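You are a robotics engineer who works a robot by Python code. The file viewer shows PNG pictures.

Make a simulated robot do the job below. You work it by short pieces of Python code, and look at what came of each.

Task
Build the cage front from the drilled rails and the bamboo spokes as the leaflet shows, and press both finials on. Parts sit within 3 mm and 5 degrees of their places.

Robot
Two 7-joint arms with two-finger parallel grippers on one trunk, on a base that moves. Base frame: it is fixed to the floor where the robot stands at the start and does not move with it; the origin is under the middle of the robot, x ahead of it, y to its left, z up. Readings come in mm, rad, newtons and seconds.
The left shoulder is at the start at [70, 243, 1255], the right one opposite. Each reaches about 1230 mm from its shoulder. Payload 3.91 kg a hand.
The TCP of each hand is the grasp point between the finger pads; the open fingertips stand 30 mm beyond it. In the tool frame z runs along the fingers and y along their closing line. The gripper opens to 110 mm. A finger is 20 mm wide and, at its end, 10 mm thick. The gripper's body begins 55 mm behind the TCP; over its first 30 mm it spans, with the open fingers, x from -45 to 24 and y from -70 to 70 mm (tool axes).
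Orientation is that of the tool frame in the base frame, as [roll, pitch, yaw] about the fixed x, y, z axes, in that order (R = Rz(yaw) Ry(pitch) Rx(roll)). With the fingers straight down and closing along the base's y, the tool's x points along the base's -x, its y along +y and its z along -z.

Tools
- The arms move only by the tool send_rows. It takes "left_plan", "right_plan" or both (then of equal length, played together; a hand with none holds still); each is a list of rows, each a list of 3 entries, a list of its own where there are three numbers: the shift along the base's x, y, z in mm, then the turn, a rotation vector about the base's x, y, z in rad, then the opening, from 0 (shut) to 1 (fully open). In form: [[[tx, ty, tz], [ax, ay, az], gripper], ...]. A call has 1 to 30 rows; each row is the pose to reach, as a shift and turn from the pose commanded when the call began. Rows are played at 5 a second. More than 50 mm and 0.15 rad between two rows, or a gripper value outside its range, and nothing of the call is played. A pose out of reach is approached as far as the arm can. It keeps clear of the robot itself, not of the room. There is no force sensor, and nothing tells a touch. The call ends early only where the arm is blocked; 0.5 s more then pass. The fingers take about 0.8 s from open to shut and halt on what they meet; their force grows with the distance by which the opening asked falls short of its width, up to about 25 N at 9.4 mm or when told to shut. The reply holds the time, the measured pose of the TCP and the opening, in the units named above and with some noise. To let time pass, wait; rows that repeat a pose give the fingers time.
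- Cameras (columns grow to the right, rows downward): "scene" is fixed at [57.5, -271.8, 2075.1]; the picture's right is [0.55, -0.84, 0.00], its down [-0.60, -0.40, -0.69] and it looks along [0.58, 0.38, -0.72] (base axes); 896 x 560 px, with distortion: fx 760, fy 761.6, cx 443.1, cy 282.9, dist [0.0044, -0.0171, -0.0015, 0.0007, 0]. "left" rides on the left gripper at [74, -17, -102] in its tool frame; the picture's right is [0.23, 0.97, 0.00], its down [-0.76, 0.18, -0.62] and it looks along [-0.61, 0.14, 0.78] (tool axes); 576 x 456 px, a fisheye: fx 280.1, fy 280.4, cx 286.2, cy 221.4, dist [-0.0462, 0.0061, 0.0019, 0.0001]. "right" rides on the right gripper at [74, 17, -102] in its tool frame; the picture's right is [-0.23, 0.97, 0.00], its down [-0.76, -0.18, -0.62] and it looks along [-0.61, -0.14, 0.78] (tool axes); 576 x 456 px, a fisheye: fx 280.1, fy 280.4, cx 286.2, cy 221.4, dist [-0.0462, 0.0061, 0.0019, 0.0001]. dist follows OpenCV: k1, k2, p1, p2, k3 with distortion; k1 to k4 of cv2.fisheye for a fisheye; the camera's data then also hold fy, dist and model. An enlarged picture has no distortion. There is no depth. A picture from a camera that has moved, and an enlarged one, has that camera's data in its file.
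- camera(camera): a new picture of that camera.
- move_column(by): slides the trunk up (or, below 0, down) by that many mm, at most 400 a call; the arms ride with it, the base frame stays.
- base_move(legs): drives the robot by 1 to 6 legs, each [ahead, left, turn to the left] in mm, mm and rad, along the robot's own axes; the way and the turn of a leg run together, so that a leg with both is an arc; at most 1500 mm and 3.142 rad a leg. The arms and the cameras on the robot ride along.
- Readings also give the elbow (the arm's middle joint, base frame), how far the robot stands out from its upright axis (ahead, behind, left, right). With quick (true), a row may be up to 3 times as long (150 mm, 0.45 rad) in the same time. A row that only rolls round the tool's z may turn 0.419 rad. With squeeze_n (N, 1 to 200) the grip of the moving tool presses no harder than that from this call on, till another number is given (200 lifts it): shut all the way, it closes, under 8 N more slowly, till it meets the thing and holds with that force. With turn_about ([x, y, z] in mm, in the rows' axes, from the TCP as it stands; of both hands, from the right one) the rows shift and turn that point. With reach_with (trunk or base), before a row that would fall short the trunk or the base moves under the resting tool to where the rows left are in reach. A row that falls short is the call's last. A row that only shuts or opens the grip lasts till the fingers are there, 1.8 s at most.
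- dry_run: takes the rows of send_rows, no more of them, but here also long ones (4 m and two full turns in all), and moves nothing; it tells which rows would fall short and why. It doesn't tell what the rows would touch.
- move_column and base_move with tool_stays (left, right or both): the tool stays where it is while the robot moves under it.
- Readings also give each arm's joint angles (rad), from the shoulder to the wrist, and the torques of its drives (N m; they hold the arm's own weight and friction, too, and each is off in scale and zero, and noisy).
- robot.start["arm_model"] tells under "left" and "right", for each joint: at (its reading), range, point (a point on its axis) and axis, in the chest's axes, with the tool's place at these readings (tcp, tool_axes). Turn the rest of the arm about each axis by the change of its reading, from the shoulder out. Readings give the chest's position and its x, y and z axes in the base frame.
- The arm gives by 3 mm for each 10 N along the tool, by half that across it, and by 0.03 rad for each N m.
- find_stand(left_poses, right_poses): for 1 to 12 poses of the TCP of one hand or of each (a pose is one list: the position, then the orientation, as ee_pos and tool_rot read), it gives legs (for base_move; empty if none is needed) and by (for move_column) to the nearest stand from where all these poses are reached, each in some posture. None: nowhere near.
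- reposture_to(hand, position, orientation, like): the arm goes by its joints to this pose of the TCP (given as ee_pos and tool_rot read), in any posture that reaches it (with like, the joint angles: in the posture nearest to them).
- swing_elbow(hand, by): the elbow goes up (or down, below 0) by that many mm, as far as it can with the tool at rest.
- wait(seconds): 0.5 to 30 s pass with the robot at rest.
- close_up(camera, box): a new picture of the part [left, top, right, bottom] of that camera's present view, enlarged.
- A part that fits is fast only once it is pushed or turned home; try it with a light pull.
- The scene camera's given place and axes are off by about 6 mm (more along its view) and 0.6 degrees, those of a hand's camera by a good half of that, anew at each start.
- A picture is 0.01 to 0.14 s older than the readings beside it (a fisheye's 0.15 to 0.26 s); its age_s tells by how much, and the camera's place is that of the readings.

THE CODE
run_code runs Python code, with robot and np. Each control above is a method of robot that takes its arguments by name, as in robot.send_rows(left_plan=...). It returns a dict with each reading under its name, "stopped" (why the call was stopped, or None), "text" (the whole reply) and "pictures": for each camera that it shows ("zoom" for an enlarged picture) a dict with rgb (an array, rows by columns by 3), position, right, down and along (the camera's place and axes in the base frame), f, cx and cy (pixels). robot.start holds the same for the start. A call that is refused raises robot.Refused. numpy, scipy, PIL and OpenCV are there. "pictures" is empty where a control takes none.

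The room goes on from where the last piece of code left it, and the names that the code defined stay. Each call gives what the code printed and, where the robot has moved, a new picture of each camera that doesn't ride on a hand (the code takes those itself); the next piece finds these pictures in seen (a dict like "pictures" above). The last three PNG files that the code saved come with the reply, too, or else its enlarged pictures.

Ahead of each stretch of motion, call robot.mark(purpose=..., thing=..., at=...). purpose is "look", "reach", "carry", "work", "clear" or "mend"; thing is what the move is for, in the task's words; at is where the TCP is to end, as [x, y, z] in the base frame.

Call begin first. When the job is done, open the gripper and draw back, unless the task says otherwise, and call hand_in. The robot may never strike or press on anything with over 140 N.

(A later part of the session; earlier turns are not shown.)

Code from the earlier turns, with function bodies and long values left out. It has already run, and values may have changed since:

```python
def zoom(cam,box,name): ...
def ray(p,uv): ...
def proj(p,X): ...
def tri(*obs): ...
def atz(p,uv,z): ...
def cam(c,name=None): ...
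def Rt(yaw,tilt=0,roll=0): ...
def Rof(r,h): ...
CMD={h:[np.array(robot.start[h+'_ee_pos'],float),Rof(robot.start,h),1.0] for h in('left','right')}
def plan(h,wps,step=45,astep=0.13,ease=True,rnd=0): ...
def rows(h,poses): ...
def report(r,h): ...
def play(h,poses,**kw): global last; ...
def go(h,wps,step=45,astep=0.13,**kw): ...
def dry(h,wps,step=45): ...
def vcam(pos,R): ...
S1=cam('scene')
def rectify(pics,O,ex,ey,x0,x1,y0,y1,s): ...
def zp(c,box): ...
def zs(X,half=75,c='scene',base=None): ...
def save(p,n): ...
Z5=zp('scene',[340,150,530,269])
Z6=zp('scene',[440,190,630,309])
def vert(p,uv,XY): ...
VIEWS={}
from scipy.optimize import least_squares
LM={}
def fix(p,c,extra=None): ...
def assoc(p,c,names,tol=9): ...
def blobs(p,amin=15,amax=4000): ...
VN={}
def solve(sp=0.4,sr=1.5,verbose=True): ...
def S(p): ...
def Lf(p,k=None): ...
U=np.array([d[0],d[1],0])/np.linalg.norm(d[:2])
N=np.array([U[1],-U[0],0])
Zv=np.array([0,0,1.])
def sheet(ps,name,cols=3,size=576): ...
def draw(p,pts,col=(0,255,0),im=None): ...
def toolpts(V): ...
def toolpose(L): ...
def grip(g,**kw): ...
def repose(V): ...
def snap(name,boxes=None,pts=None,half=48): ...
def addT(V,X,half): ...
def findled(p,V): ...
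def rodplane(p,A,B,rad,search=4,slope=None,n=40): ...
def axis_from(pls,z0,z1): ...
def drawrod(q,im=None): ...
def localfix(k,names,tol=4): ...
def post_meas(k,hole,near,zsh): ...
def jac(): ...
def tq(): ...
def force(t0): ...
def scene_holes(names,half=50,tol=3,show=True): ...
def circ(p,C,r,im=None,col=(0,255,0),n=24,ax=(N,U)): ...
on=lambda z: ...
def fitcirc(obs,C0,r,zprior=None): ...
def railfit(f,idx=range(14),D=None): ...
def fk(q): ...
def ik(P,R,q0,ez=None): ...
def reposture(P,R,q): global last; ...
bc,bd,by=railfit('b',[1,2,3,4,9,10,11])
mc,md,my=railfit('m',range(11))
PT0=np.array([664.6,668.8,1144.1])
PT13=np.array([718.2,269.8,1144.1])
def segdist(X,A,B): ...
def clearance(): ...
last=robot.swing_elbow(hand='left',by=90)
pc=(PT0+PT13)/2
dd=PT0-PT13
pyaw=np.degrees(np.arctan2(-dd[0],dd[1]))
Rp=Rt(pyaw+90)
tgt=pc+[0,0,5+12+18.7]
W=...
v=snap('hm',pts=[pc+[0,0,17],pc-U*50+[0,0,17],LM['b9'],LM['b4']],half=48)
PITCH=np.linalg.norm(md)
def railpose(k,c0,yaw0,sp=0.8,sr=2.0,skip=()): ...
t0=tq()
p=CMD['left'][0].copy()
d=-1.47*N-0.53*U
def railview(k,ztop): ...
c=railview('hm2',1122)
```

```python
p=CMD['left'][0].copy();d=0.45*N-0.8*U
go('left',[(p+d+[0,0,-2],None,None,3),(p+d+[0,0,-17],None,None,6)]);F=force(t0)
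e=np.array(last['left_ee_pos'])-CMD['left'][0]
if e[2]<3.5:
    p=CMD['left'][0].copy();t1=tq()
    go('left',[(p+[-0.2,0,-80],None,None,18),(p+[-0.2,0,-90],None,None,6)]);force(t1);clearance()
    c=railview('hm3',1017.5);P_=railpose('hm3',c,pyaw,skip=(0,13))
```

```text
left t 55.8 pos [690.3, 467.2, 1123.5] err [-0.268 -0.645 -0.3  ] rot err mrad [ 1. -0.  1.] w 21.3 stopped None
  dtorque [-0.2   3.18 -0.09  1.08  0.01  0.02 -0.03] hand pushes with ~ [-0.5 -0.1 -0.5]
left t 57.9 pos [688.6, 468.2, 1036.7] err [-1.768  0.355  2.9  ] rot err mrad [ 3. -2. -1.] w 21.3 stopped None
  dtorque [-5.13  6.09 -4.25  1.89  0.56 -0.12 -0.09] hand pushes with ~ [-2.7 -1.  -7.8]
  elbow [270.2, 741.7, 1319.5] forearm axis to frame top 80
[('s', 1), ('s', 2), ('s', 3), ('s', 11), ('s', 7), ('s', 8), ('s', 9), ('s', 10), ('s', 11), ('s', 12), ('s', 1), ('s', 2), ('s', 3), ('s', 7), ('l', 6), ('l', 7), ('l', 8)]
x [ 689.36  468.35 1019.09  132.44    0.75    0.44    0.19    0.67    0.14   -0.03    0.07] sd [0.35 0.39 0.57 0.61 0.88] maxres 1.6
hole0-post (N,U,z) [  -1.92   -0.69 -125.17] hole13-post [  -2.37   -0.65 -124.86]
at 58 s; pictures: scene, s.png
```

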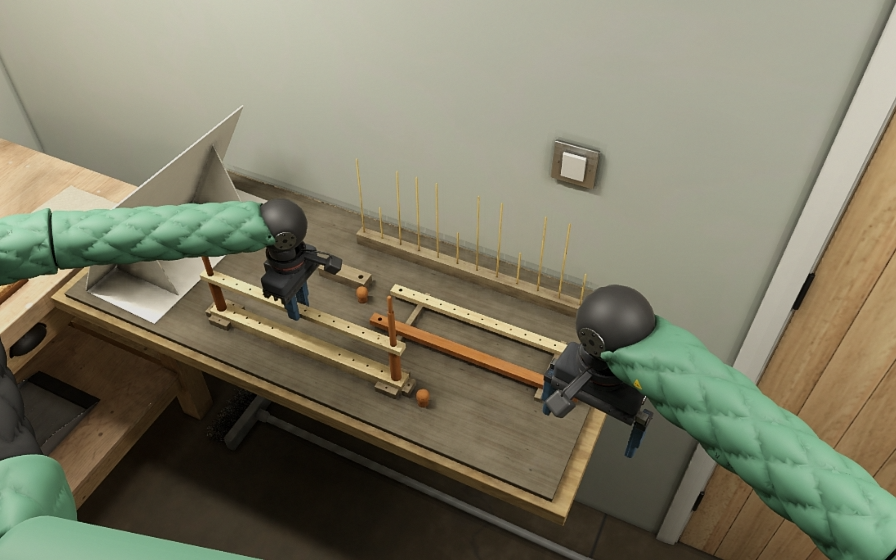

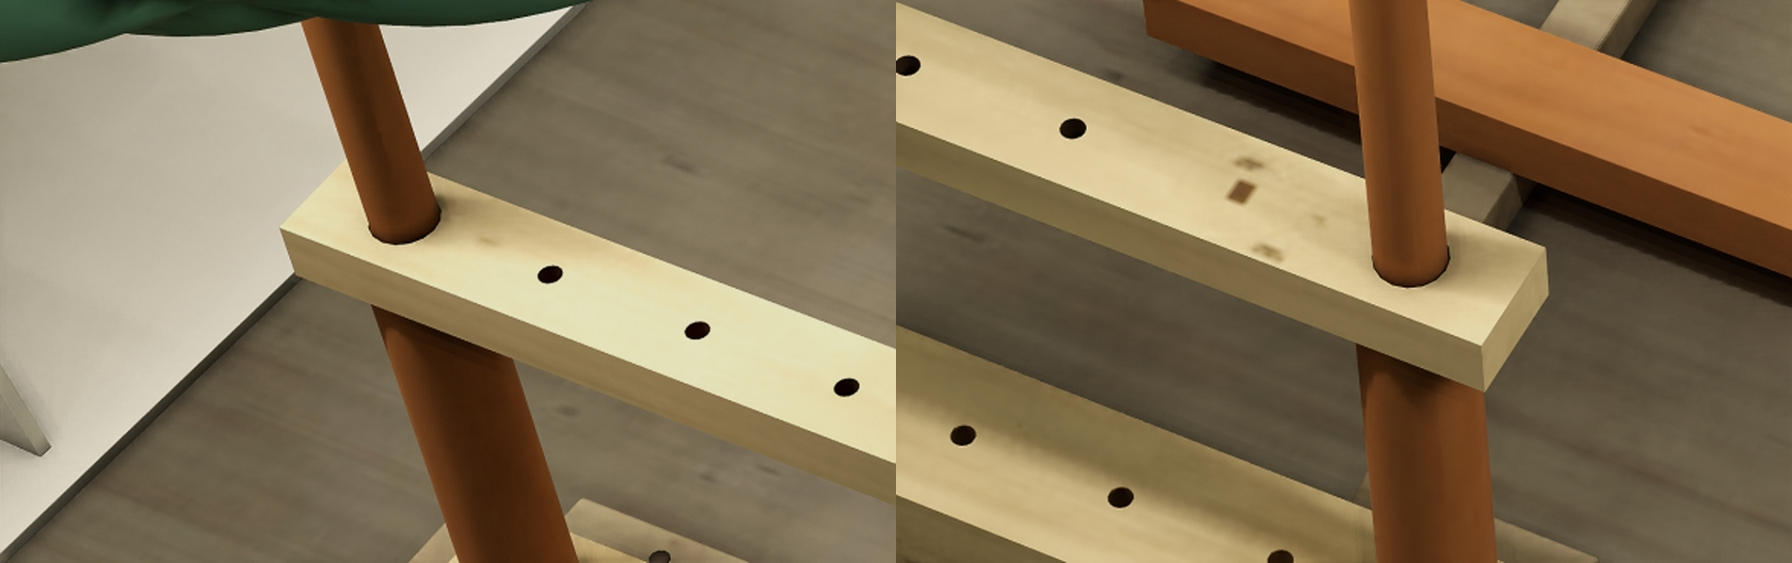

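```python
p=CMD['left'][0].copy();uc,ud,uy=railfit('u',range(12));print(uc,uy)
Ru=Rt(uy+90);g=uc+[0,0,50]
robot.mark(purpose='clear',thing='middle rail',at=[691,469,1090])
play('left',[(p+N*1.5+[0,0,2.5],Rp,0.0),(p+N*1.5+[0,0,2.5],Rp,0.32)])
robot.mark(purpose='reach',thing='upper rail',at=(uc+[0,0,18]).tolist())
go('left',[(p+N*1.5+[0,0,35],None,None,25),((745,420,1110),Ru,None),((890,240,1080),None,None),(g,None,None,35)]);clearance()
UP=[n for n in LM if n[0] in 'uc']
v=snap('gu',pts=[uc,LM['u9'],LM['u7']],half=48);localfix('gu',UP)
tp=v['pos']+VN['gu'][:3];print('tcp-rail centre in N,U,z',(tp-uc)@np.array([N,U,Zv]).T)
save(v['L'],'t')
```

```text
[932.357 194.24  916.786] 7.616521825954836
left t 58.7 pos [691.0, 469.1, 1036.5] err [-0.854  1.053  0.2  ] rot err mrad [-3.  5.  1.] w 35.2 stopped None
left t 62.6 pos [933.5, 194.0, 965.8] err [ 1.143 -0.24  -0.986] rot err mrad [-2.  5.  2.] w 35.2 stopped None
  elbow [548.9, 492.7, 1311.4] forearm axis to frame top 96
  view gu ['u6', 'u7', 'u9'] [-1.5 -1.1  1.1 -0.2  0.4 -0.4] res 0.1
tcp-rail centre in N,U,z [-0.543 -1.287 50.097]
at 63 s; pictures: scene, t.png
```

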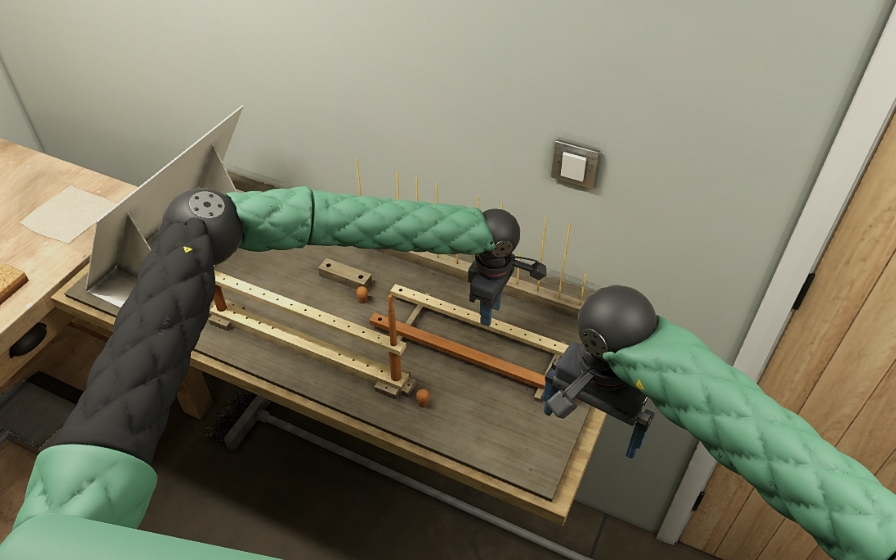

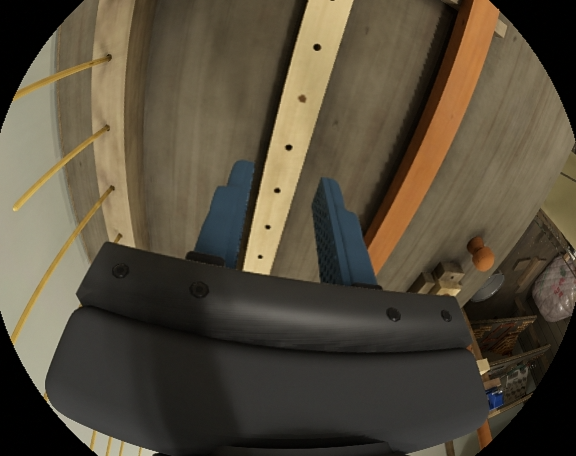

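```python
p=CMD['left'][0].copy();g=p+0.4*N+1.0*U+[0,0,-32]
go('left',[(g,None,None,14)]);clearance()
grip(0.0)
robot.mark(purpose='carry',thing='upper rail',at=[691,469,1136])
tgt=pc+[0,0,5+12+18]
go('left',[(g+[0,0,35],None,None,20),(g+[-50,90,155],None,None),((800,420,1205),Rp,None),(tgt+N*22+[0,0,10],None,None,35)])
def posttops():
    out=[];zz=[]
    for X in (PT0,PT13):
        z=zs(X,25);q=S(z);u,w=proj(q,X);zz.append(draw(q,[X]))
        out.append(z)
    sheet(zz,'t',2);return out
PZ=posttops()
c=pc+N*22+[0,0,27]
v=snap('hu',pts=[c,c-U*50,c-U*75],half=48)
v['S']=[zs(c+U*190,40),zs(c-U*190,40),zs(c-U*70,60),zs(c+U*110,60)]
P_=railpose('hu',c,pyaw,skip=(8,))
```

```text
left t 63.6 pos [933.6, 195.2, 935.6] err [ 0.981 -0.084  0.814] rot err mrad [-3.  5.  2.] w 35.2 stopped None
  elbow [550.7, 488.3, 1300.7] forearm axis to frame top 77
left t 64.6 pos [932.5, 195.3, 936.3] err [-0.119  0.016  1.514] rot err mrad [-0.  1.  2.] w 21.3 stopped None
left t 68.6 pos [712.7, 473.9, 1190.7] err [-0.5    1.643  1.6  ] rot err mrad [-1.  0.  1.] w 21.2 stopped None
[('s', 0), ('s', 1), ('s', 2), ('s', 3), ('s', 11), ('s', 12), ('s', 13), ('s', 5), ('s', 7), ('s', 9), ('s', 10), ('s', 11), ('s', 12), ('s', 0), ('s', 1), ('s', 2), ('s', 3), ('s', 4), ('s', 5), ('l', 6), ('l', 7)]
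x [ 711.53  473.36 1171.17  133.81    0.94   -1.46    0.48    0.24   -0.05    0.12    0.1 ] sd [0.41 0.45 0.56 0.73 0.87] maxres 0.6
hole0-post (N,U,z) [20.44  1.3  26.88] hole13-post [20.55  1.33 27.26]
at 69 s; pictures: scene, t.png
```

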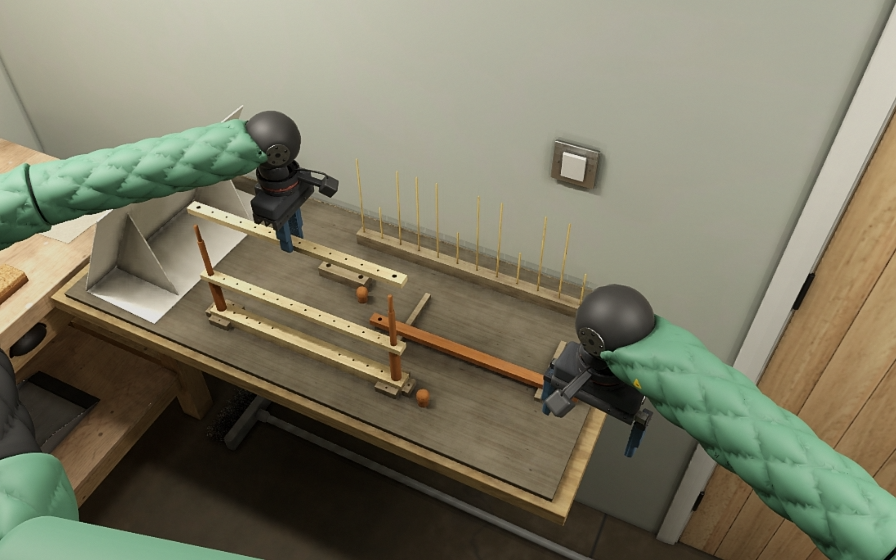

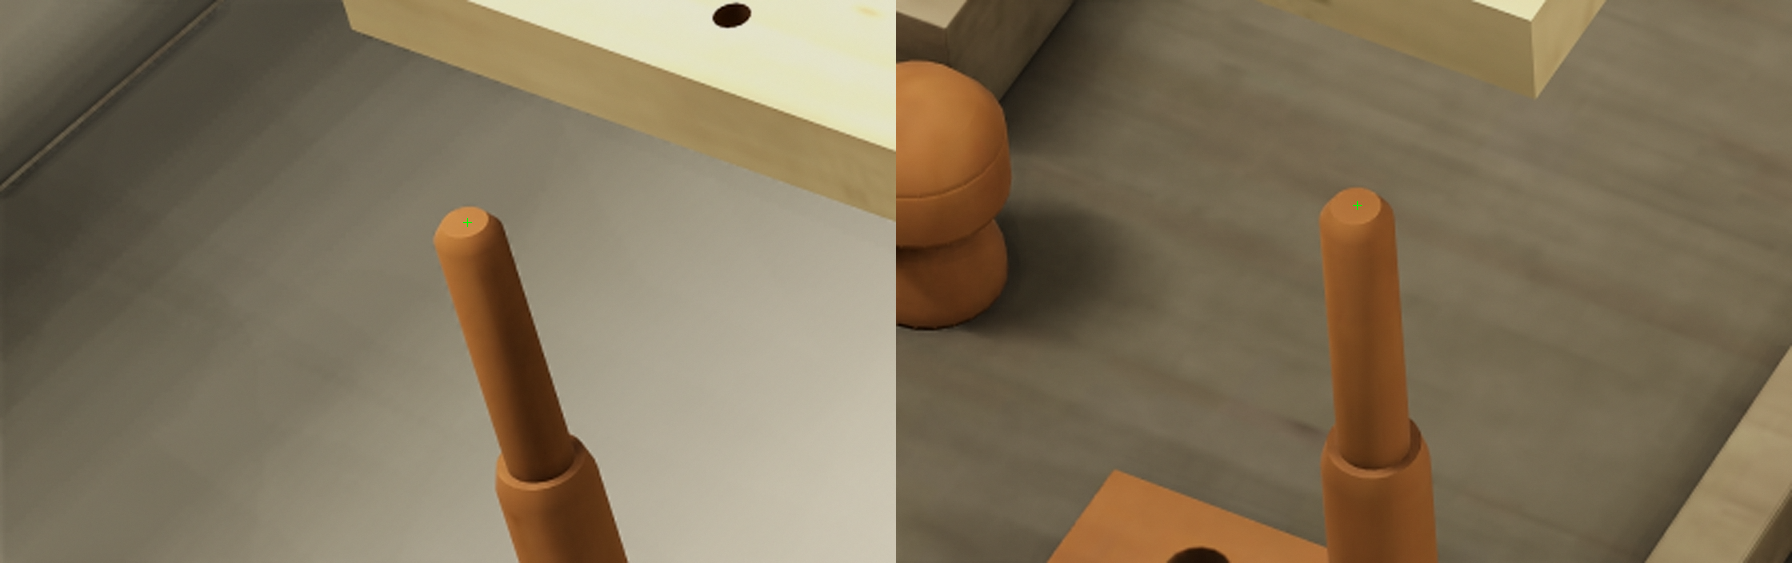

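```python
PT0=atz(S(PZ[0]),(464.5,222),1144.1);PT13=atz(S(PZ[1]),(1356.5-896,206),1144.1);pc=(PT0+PT13)/2;print(PT0,PT13)
def railoff(P_):
    m=(P_[0]+P_[13])/2-pc;d=P_[0]-P_[13];e=PT0-PT13
    dy=np.arctan2(-e[0],e[1])-np.arctan2(-d[0],d[1]);print('centre off',m.round(2),'yaw need mrad',round(dy*1000,1));return m,dy
m,dy=railoff(P_);p=CMD['left'][0].copy()
go('left',[(p-m+[0,0,12+5],None,None,12),(p-m+[0,0,12+2.5],None,None,5)])
c=railview('hu2',1158.6);P_=railpose('hu2',c,pyaw,skip=(8,12));m,dy=railoff(P_)
```

```text
[ 664.4  669.  1144.1] [ 718.1  269.8 1144.1]
centre off [20.28  3.96 27.07] yaw need mrad -0.1
left t 70.2 pos [692.0, 467.8, 1177.1] err [-0.917 -0.497  0.571] rot err mrad [-1.  0.  1.] w 21.2 stopped None
[('s', 0), ('s', 1), ('s', 2), ('s', 11), ('s', 13), ('s', 5), ('s', 7), ('s', 9), ('s', 10), ('s', 11), ('s', 0), ('s', 1), ('s', 2), ('s', 3), ('s', 4), ('s', 5), ('l', 6), ('l', 7), ('l', 9)]
x [ 691.38  467.61 1158.03  133.59    1.09   -0.99    0.83    0.7     0.47    0.15    0.88] sd [0.38 0.42 0.54 0.66 0.81] maxres 0.6
hole0-post (N,U,z) [-0.08 -1.92 13.71] hole13-post [-0.13 -1.67 14.15]
centre off [ 0.13 -1.79 13.93] yaw need mrad 0.1
at 70 s; pictures: scene, s.png
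```

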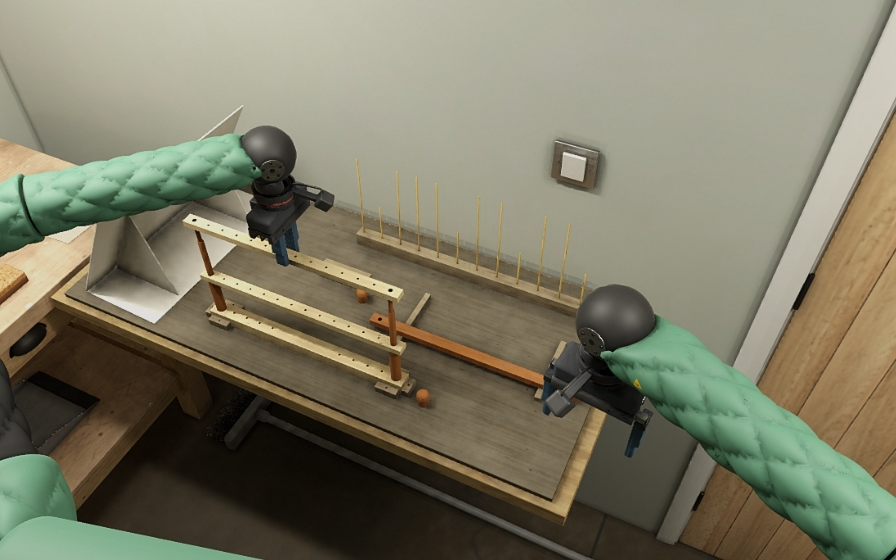

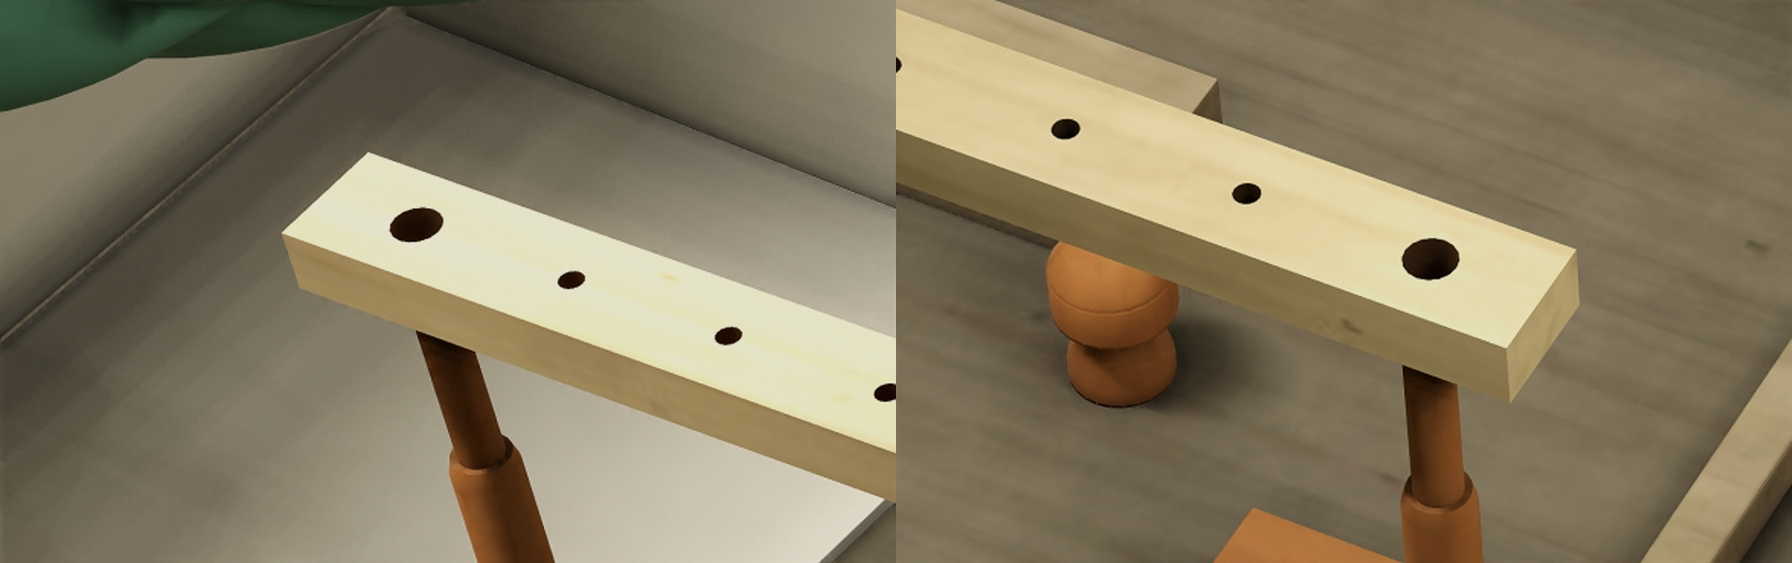

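```python
p=CMD['left'][0].copy()
go('left',[(p+U*1.3+[0,0,-1],None,None,5)])
c=railview('hu3',1157.3);P_=railpose('hu3',c,pyaw,skip=(8,));m,dy=railoff(P_)
if np.linalg.norm(m[:2])<0.9:
    t0=tq();p=CMD['left'][0].copy()
    robot.mark(purpose='work',thing='upper rail',at=[691,469,1136])
    go('left',[(p+[0,0,-10],None,None,5)]);force(t0)
    c=railview('hu4',1147.3)
```

```text
left t 70.7 pos [692.3, 468.6, 1175.9] err [-0.442 -0.986  0.371] rot err mrad [-1.  0.  1.] w 21.2 stopped None
[('s', 0), ('s', 1), ('s', 2), ('s', 11), ('s', 12), ('s', 13), ('s', 5), ('s', 7), ('s', 9), ('s', 10), ('s', 11), ('s', 12), ('s', 0), ('s', 1), ('s', 2), ('s', 3), ('s', 4), ('s', 5), ('l', 6), ('l', 7), ('l', 9)]
x [ 692.22  468.71 1157.11  133.56    0.2    -0.45    1.14    0.98    0.58    0.12    0.81] sd [0.36 0.41 0.52 0.65 0.81] maxres 0.6
hole0-post (N,U,z) [ 0.9  -0.93 12.97] hole13-post [ 0.84 -0.69 13.05]
centre off [ 0.97 -0.69 13.01] yaw need mrad 0.2
at 71 s; pictures: scene, s.png
```

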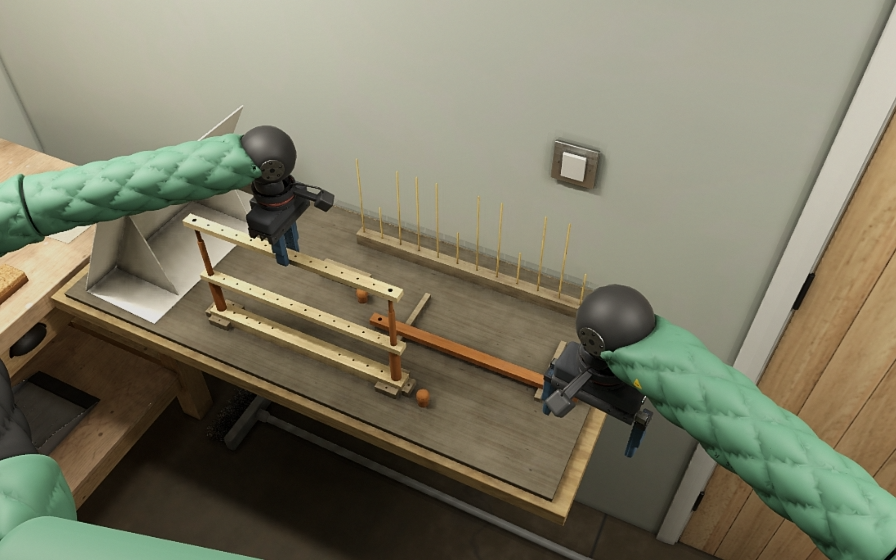

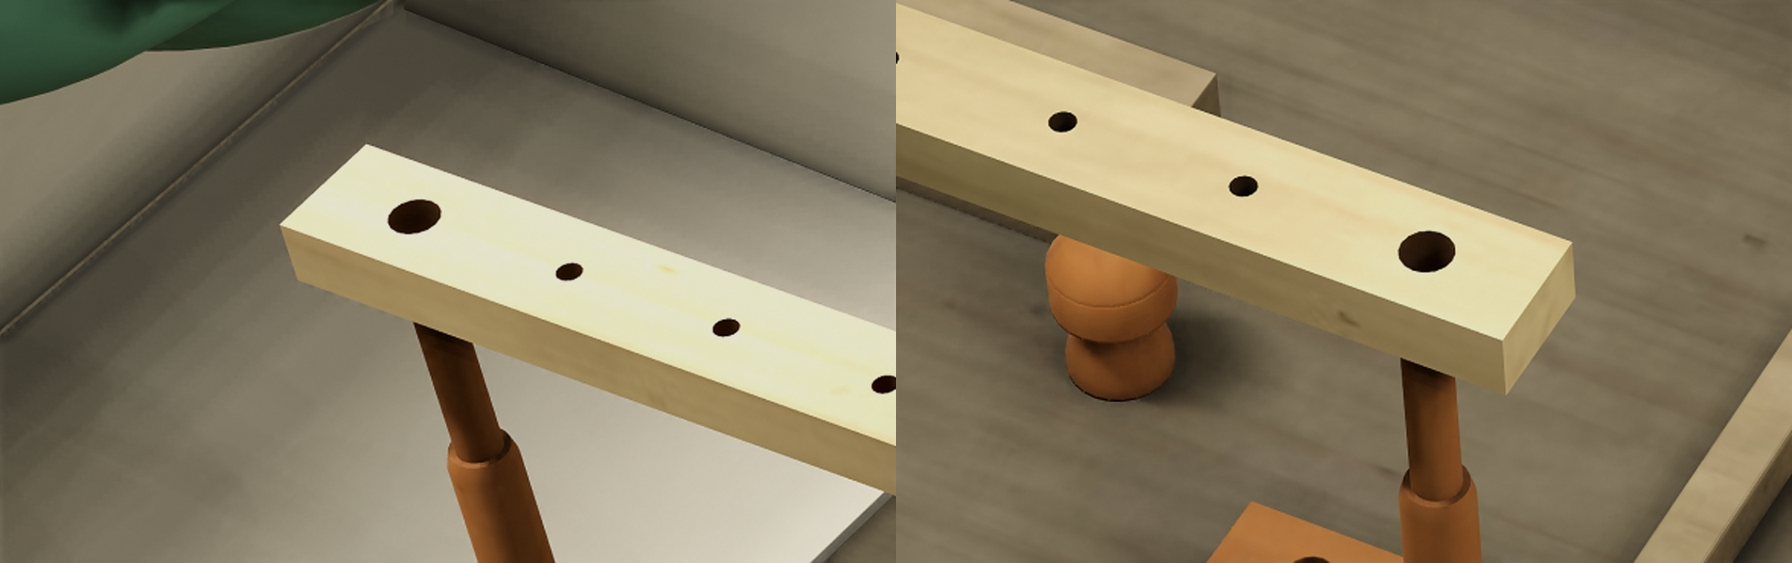

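```python
t0=tq();p=CMD['left'][0].copy();d=np.array([-0.7,0.5,0])
robot.mark(purpose='work',thing='upper rail',at=[691,469,1136])
go('left',[(p+d+[0,0,-1],None,None,2),(p+d+[0,0,-11],None,None,5)]);F=force(t0)
c=railview('hu4',1146.3);P_=railpose('hu4',c,pyaw,skip=(0,13,8))
if P_[:,2].max()<1148.3:
    p=CMD['left'][0].copy();m,dy=railoff(P_)
    go('left',[(p-m*[.6,.6,0]+[0,0,-30.5],None,None,9)]);force(t0)
    c=railview('hu5',1118);P_=railpose('hu5',c,pyaw,skip=(0,13,8))
```

```text
left t 71.9 pos [692.2, 470.1, 1164.7] err [0.158 0.014 0.171] rot err mrad [-1.  0.  1.] w 21.2 stopped None
  dtorque [-0.79  0.91 -0.32  0.24 -0.03 -0.01  0.04] hand pushes with ~ [-0.1  0.1 -0.9]
[('s', 1), ('s', 2), ('s', 11), ('s', 12), ('s', 5), ('s', 7), ('s', 9), ('s', 10), ('s', 11), ('s', 12), ('s', 1), ('s', 2), ('s', 3), ('s', 4), ('s', 5), ('l', 6), ('l', 7), ('l', 9)]
x [ 692.12  469.2  1145.75  134.25   -0.01   -0.42    0.14    0.78    0.29    0.09    0.95] sd [0.34 0.39 0.5  0.63 0.79] maxres 0.7
hole0-post (N,U,z) [ 0.73 -0.44  1.65] hole13-post [ 0.94 -0.19  1.65]
centre off [ 0.87 -0.2   1.65] yaw need mrad -0.5
left t 73.3 pos [691.9, 470.0, 1137.9] err [ 0.378 -0.206  3.871] rot err mrad [ 3. -1.  0.] w 21.2 stopped None
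  dtorque [-5.75  2.09 -3.85  0.8   0.01 -0.05  0.09] hand pushes with ~ [-0.2  0.2 -8. ]
[('s', 1), ('s', 2), ('s', 3), ('s', 11), ('s', 12), ('s', 5), ('s', 7), ('s', 9), ('s', 10), ('s', 11), ('s', 12), ('s', 1), ('s', 2), ('s', 3), ('s', 4), ('s', 5), ('l', 6), ('l', 7)]
x [ 690.95  469.41 1118.14  133.6    -0.34   -1.33    0.39   -0.06   -0.18    0.1     0.09] sd [0.39 0.44 0.59 0.71 0.93] maxres 0.8
hole0-post (N,U,z) [ -0.27  -0.08 -25.89] hole13-post [ -0.32   0.17 -26.03]
at 73 s; pictures: scene, s.png
```

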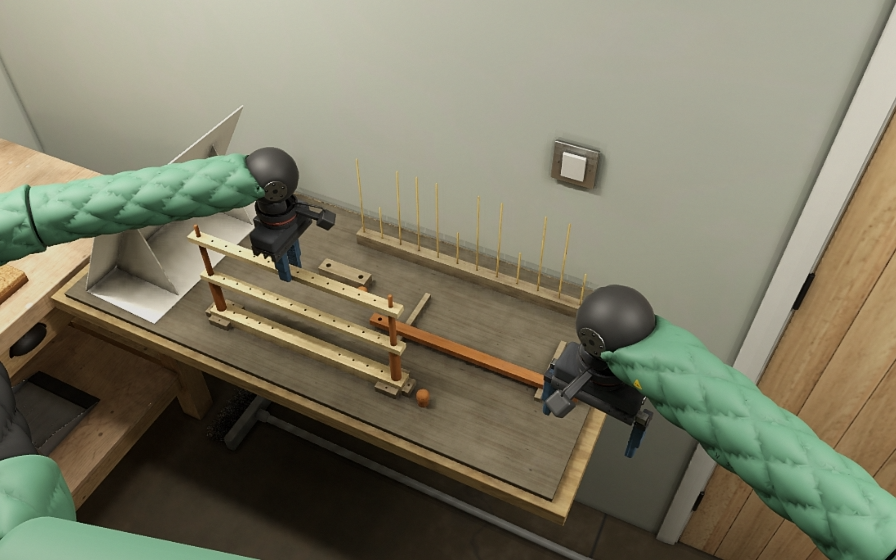

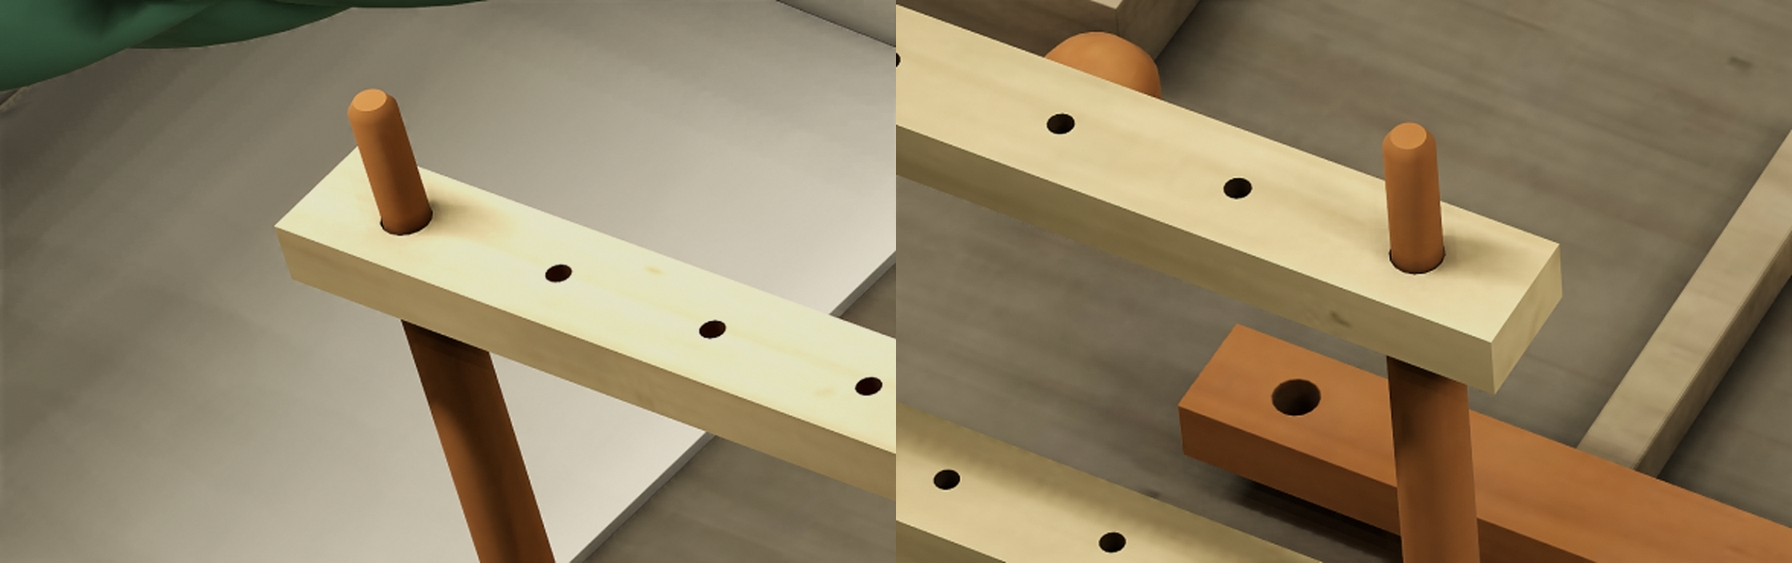

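```python
rk=[(Z5,(114,386),(79,42)),(Z5,(199,415),(188,270)),(Z5,(285,444),(268,100)),(Z5,(373,473),(361,128)),(Z5,(462,503),(454,156)),(Z5,(553,534),(555,388)),(Z6,(174,377),(182,29)),(Z6,(268,408),(292,62)),(Z6,(364,440),(378,296)),(Z6,(461,473),(500,125)),(Z6,(560,507),(612,159)),(Z6,(661,541),(687,395))]
T=VIEWS['a']['T']
for i in range(4): print([ (j,tri((S(rk[j][0]),rk[j][1]),(Lf(T[4],'a'),uv))) for j,uv in [[(5,(84,100)),(4,(212,122)),(3,(336,143)),(2,(456,165))][i]]],[ (j,tri((S(rk[j][0]),rk[j][1]),(Lf(T[4],'a'),uv))) for j,uv in [[(4,(84,100)),(3,(212,122)),(2,(336,143)),(1,(456,165))][i]]])
```

```text
[(5, (array([1068.9,  357.1,  877. ]), [1.5, 1.5]))] [(4, (array([1025.9,  379.1,  923.3]), [0.2, 0.2]))]
[(4, (array([1065.3,  406.6,  873.4]), [2.0, 2.0]))] [(3, (array([1019.8,  424.6,  923.1]), [0.0, 0.0]))]
[(3, (array([1062.1,  456.4,  869.1]), [2.4, 2.4]))] [(2, (array([1013.3,  469.9,  923.1]), [0.1, 0.1]))]
[(2, (array([1059.4,  506.9,  864.4]), [2.3, 2.3]))] [(1, (array([1007.2,  515.1,  923.3]), [0.0, 0.0]))]
at 73 s; pictures: none, as the robot has not moved
```

```python
RB=np.array([atz(S(Z),b,923.2) for Z,b,t in rk]);A_=np.stack([np.ones(12),np.arange(12)],1);RB=A_@np.linalg.lstsq(A_,RB,rcond=None)[0]
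RTOP=np.array([vert(S(Z),t,RB[i]) for i,(Z,b,t) in enumerate(rk)])
for i in range(12): print(i,RB[i].round(1),RTOP[i])
wl=[atz(S(Z5),(0,272),895),atz(S(Z6),(715,475),895)];print('wall n',[w@N for w in wl],'rack n',RB[0]@N,RB[11]@N)
o,d=ray(S(S1),(575,165));print('switch',o+d*(wl[1]@N-o@N)/(d@N))
YAW=pyaw
Rk=Rt(YAW,10);Ri=Rt(YAW-30,10)
dry('left',[(CMD['left'][0]+[0,0,50],None,None),(RTOP[0]+[0,0,20],Rk,None),((670,640,1360),Ri,None),((670,640,1150),Ri,None)])
dry('left',[(CMD['left'][0]+[0,0,50],None,None),(RTOP[10]+[0,0,20],Rk,None),(RTOP[10]+[0,0,50],Rk,None),((714,300,1360),Ri,None),(RTOP[11]+[0,0,15],Rk,None)])
```

```text
0 [1001.4  561.   923.2] [1001.7  560.6 1125.3]
1 [1007.5  515.4  923.2] [1007.8  515.1 1012.6]
2 [1013.6  469.9  923.2] [1014.3  469.  1124.7]
3 [1019.7  424.4  923.2] [1019.6  424.5 1125.4]
4 [1025.7  378.9  923.2] [1024.5  380.7 1126.4]
5 [1031.8  333.3  923.2] [1031.7  333.6 1013.1]
6 [1037.9  287.8  923.2] [1036.4  290.4 1126.3]
7 [1044.   242.3  923.2] [1043.8  242.6 1125.6]
8 [1050.   196.8  923.2] [1050.   196.8 1012.5]
9 [1056.1  151.2  923.2] [1055.2  153.5 1126.2]
10 [1062.2  105.7  923.2] [1061.7  107.1 1126. ]
11 [1068.3   60.2  923.2] [1068.    60.9 1013. ]
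wall n [np.float64(1142.6435000547408), np.float64(1140.6409827060659)] rack n 1067.7413480354796 1066.676710034965
switch [1131.858  141.753 1201.323]
28 every row is in reach
30 every row is in reach
at 73 s; pictures: scene
```

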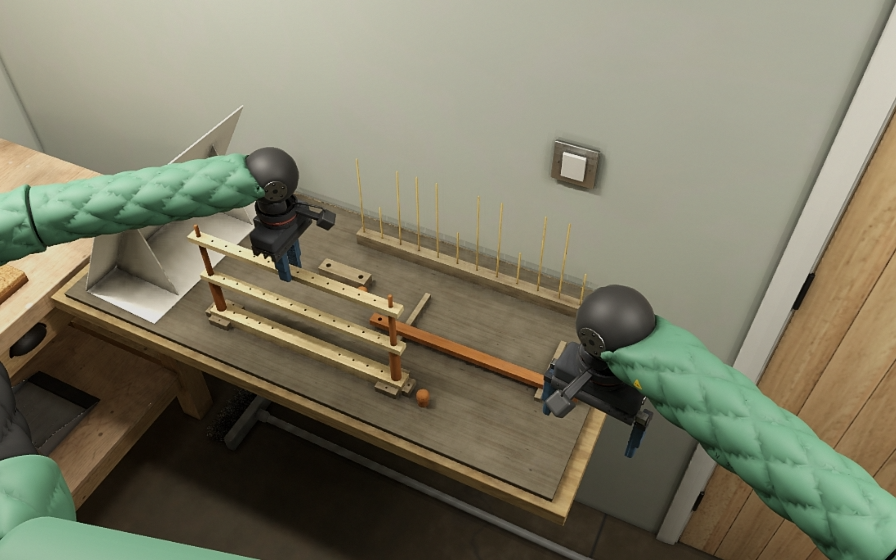

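```python
ZL,ZS=1125.3,1012.6
OPEN=0.2
def graspP(i,depth=15.5):
    top=np.array([*(RB[i][:2]*0.3+RTOP[i][:2]*0.7),ZL if RTOP[i][2]>1100 else ZS])
    # the spoke crosses the fingertip plane at the pad's middle, `depth` below its top
    return top-[0,0,depth]-Rk@[0,0,30]
p=CMD['left'][0].copy()
robot.mark(purpose='clear',thing='upper rail',at=[691,469,1190])
play('left',[(p+[0,0,3],Rp,0.0),(p+[0,0,3],Rp,0.3)])
g=graspP(0);robot.mark(purpose='reach',thing='long spoke 1',at=g.tolist())
go('left',[(p+[0,0,40],None,None,25),(p+[50,15,70],Rt(YAW+70,2),None),(g+[-20,-5,55],Rk,OPEN),(g+[0,0,25],None,None,30),(g,None,None,16)],astep=0.14);clearance()
top=np.array([*RTOP[0][:2],ZL])
v=snap('k0',pts=[top-[0,0,10],top-[0,0,120],RB[0]],half=40);v['S']=[zs(top,40)]
sheet([v['L']]+v['T'][:2],'t');save(v['S'][0],'s')
```

```text
left t 74.1 pos [691.5, 470.3, 1137.9] err [-0.022  0.094  0.871] rot err mrad [-2.  1.  1.] w 33.2 stopped None
left t 78.1 pos [997.9, 561.1, 1139.6] err [1.442 1.084 0.256] rot err mrad [-2. -1. -1.] w 22.3 stopped None
  elbow [453.1, 613.8, 1346.1] forearm axis to frame top 194
at 78 s; pictures: scene, t.png, s.png
```

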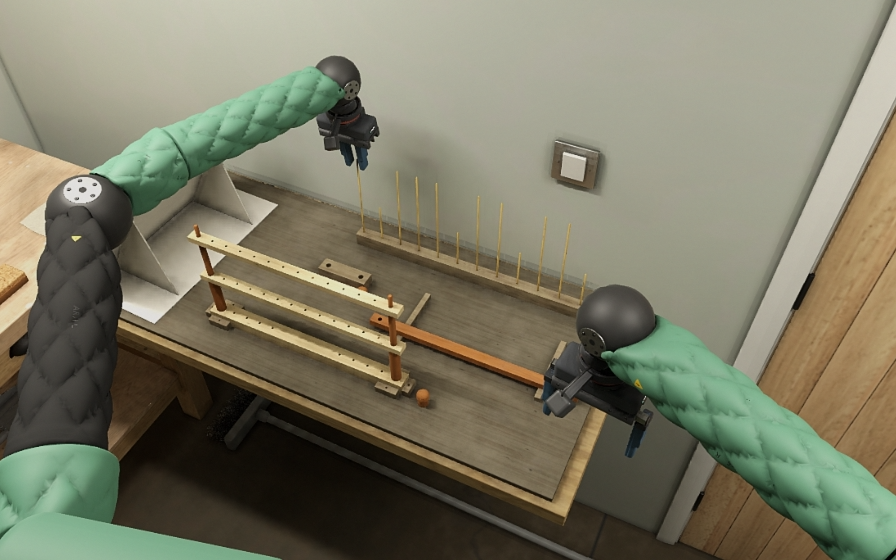

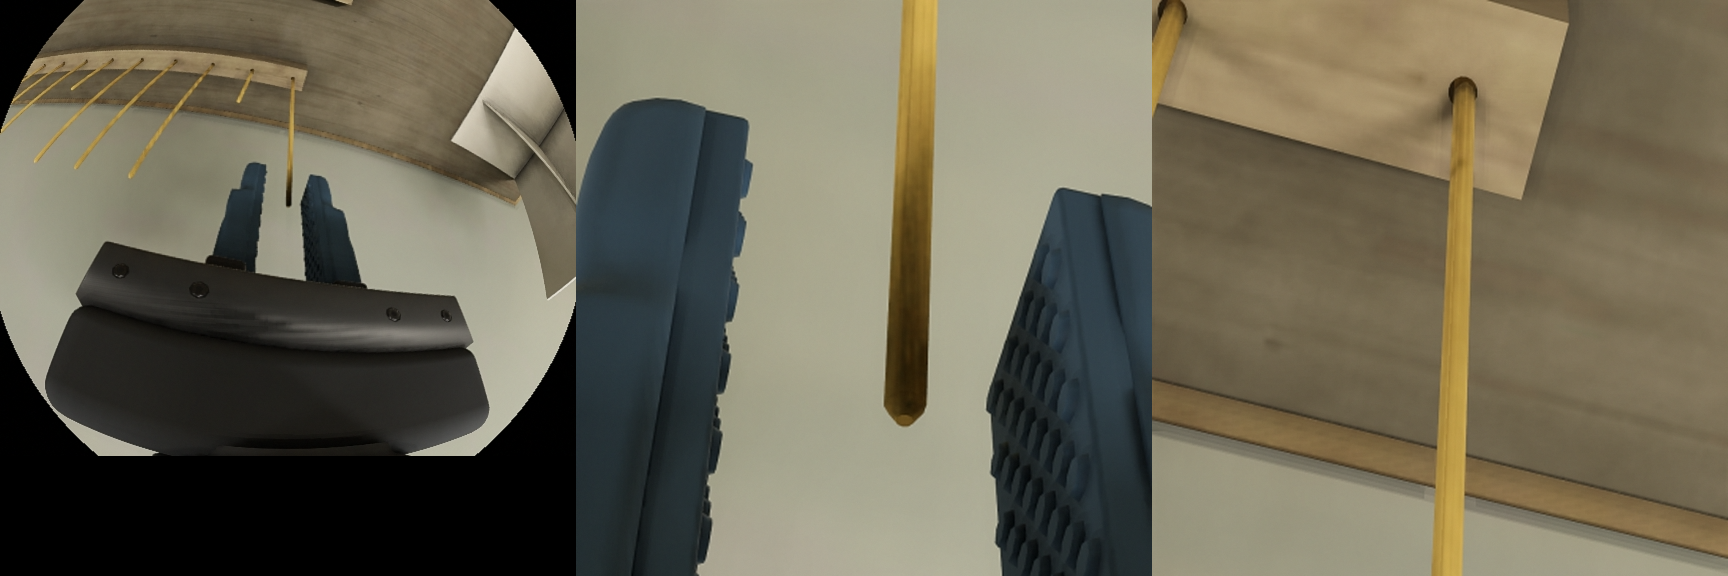

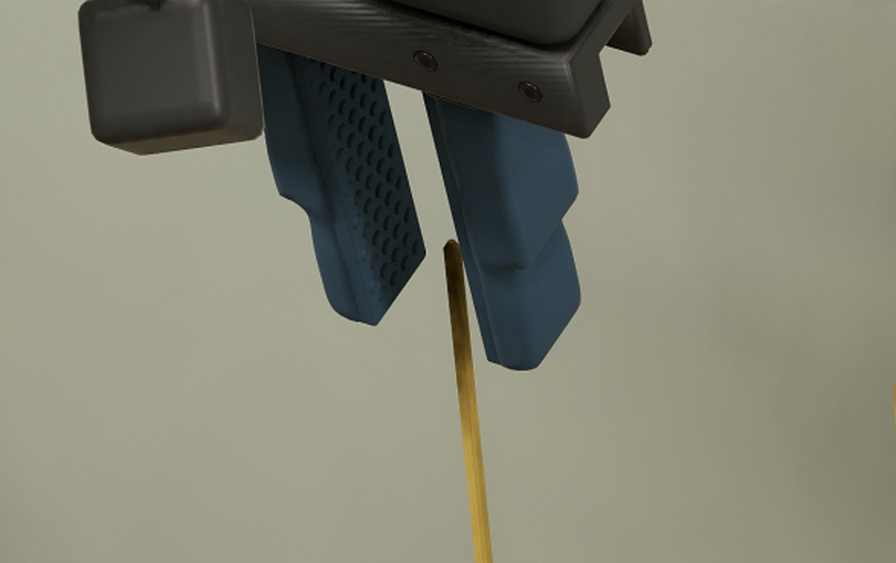

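```python
t=tri((S(v['S'][0]),(451,241)),(Lf(v['T'][0]),(905-576,420)));print(t,v['R'].T@(t[0]-v['pos']))
q=rodplane(Lf(v['T'][0]),t[0]-[0,0,30],t[0]-[0,0,5],1.6);print(q['r'])
ZU,ZM,ZB=1118.2,1018.3,LM['b1'][2]
FR={}
def measure_frame(verbose=True):
    for f,z in (('U',ZU),('M',ZM),('B',ZB)):
        for i in range(14): LM.setdefault(f+str(i),np.array([*(PT0+(PT13-PT0)*i/13)[:2],z]))
        names=[f+str(i) for i in range(1,13)];got={}
        for c in (2,6.5,11):
            zz=zs(LM[f+'0']+(LM[f+'13']-LM[f+'0'])*c/13,55);qq=S(zz)
            for b in blobs(zz,amin=60,amax=700):
                if min(b[0],b[1],896-b[0],563-b[1])<20: continue
                o,d=ray(qq,b[:2]);X=o+d*(z-o[2])/d[2];n=min(names,key=lambda n:np.linalg.norm(LM[n]-X))
                dia=b[2]/zz['f']*((X-qq['position'])@qq['along'])
                if np.linalg.norm(LM[n]-X)<3.5 and 3.9<dia<5 and n not in('U8','M12'): got[n]=X
        ii=np.array([int(n[1:]) for n in got])
        if len(ii)<2: print(f,'few holes',ii);continue
        X=np.array(list(got.values()));c_=np.linalg.lstsq(np.stack([np.ones(len(ii)),ii-6.5],1),X,rcond=None)[0]
        if np.ptp(ii)<5: c_[1]=(LM[f+'13']-LM[f+'0'])/13;c_[0]=(X-np.outer(ii-6.5,c_[1])).mean(0)
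        ch=c_[0]-(LM[f+'0']+LM[f+'13'])/2
        for i in range(14): LM[f+str(i)]=c_[0]+c_[1]*(i-6.5)
        if verbose: print(f,sorted(ii.tolist()),'centre',c_[0].round(2),'moved',ch[:2].round(2),'pitch',np.linalg.norm(c_[1]).round(3),'ends',LM[f+'0'][:2].round(1),LM[f+'13'][:2].round(1),'res',np.abs(X-np.array([LM[n] for n in got])).max().round(2))
measure_frame()
save(zs((690,470,1020),130),'s')
```

```text
(array([1009.8,  567.3, 1117.8]), [0.7, 0.7]) [-8.647  4.63  23.645]
1.7
U [1, 2, 3, 4, 5, 6, 7, 9, 10, 11, 12] centre [ 690.93  469.34 1118.2 ] moved [-0.32 -0.06] pitch 30.969 ends [664.1 668.8] [717.8 269.8] res 0.02
M [1, 2, 3, 4, 5, 6, 7, 8, 9, 10, 11] centre [ 690.93  469.16 1018.3 ] moved [-0.32 -0.24] pitch 30.969 ends [664.1 668.7] [717.8 269.7] res 0.02
B [1, 2, 3, 4, 9, 10, 11, 12] centre [690.94 469.23 918.83] moved [-0.31 -0.17] pitch 30.957 ends [664.1 668.7] [717.8 269.8] res 0.03
at 78 s; pictures: s.png
```

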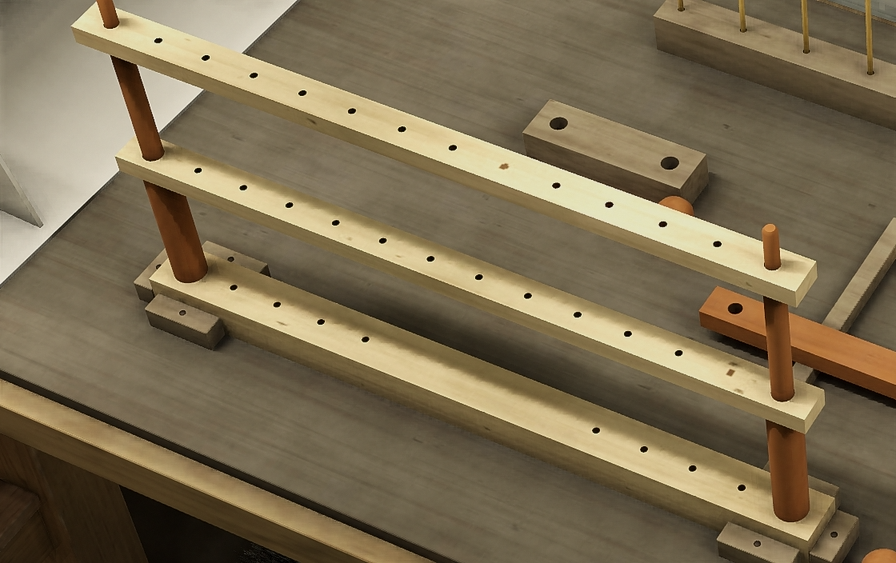

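```python
for z in (1123,1125.3,1127):
    X=atz(Lf(v['T'][0]),(905-576,420),z);print(X,v['R'].T@(X-v['pos']),atz(S(v['S'][0]),(451,241),z))
print('rack hole',atz(Lf(v['T'][1]),(1463-1152,91),923.2),RB[0])
im=draw(S(v['S'][0]),[v['pos']+v['R']@[sx*9.7,sy*(v['w']/2+1),30] for sx in(1,-1) for sy in(1,-1)])
save(im,'s')
```

```text
[1005.8  565.7 1123. ] [-5.435  3.558 17.803] [1003.5  562.4 1123. ]
[1003.7  565.  1125.3] [-3.692  3.135 15.162] [1001.2  560.4 1125.3]
[1002.   564.4 1127. ] [-2.249  2.76  13.183] [ 999.5  558.9 1127. ]
rack hole [1003.5  562.6  923.2] [1001.437  560.965  923.2  ]
at 78 s; pictures: s.png
```

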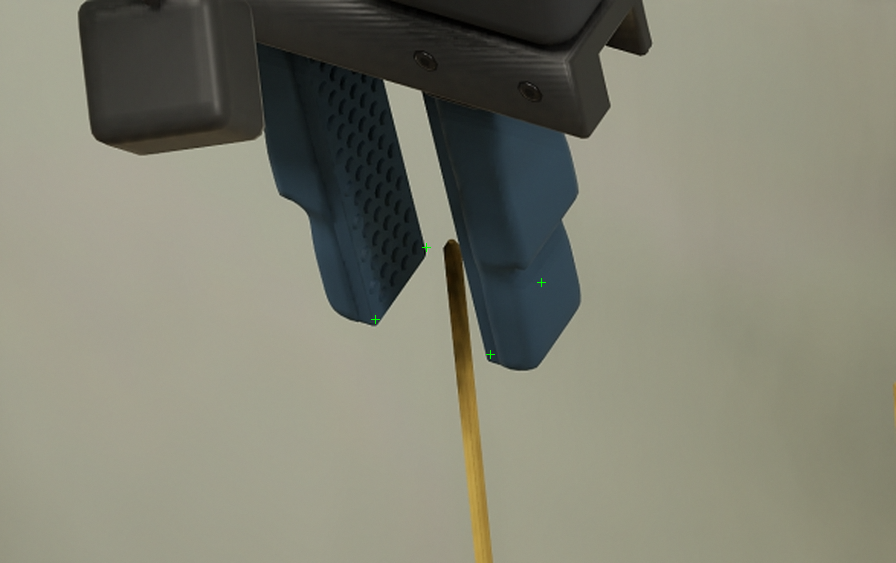

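```python
def carry_path(p,hole,Fz,off=np.zeros(3),lift=24):
    tgt=np.array([*LM['U%d'%hole][:2],Fz])-Ri@[0,0,30]+off
    return [(p+[0,0,lift],None,None,12),(p+[0,0,lift+22]-N*14,None,None,28),(p+(tgt-p)*[.25,.1,.55]+[0,0,25],None,None),(tgt+N*70+[0,0,32],Ri,None),(tgt+N*12+[0,0,24],None,None,35),(tgt+[0,0,8],None,None,18),(tgt,None,None,8)],tgt
p=CMD['left'][0].copy()
grip(0.0,squeeze_n=8)
W,tgt=carry_path(p,1,1338,Ri@[2,0,0]*[1,1,0])
robot.mark(purpose='carry',thing='long spoke 1',at=(tgt-[0,0,217]).tolist())
go('left',W);clearance()
H=LM['U1']
v=snap('s1',pts=[H+[0,0,10],H+[0,0,140],LM['U3'],LM['M2']],half=36);v['S']=[zs(H+[0,0,25],40),zs(H+[0,0,160],60)]
sheet([v['L']]+v['T'][:2],'t');sheet(v['S'],'s',2)
```

```text
left t 79.7 pos [996.0, 559.6, 1139.5] err [-0.458 -0.416  0.156] rot err mrad [-6. -0. -2.] w 2.1 stopped None
left t 83.4 pos [660.6, 641.7, 1368.1] err [-0.998  0.823  0.556] rot err mrad [0. 5. 0.] w 2.2 stopped None
  elbow [182.3, 763.0, 1344.1] forearm axis to frame top 386
at 83 s; pictures: scene, t.png, s.png
```

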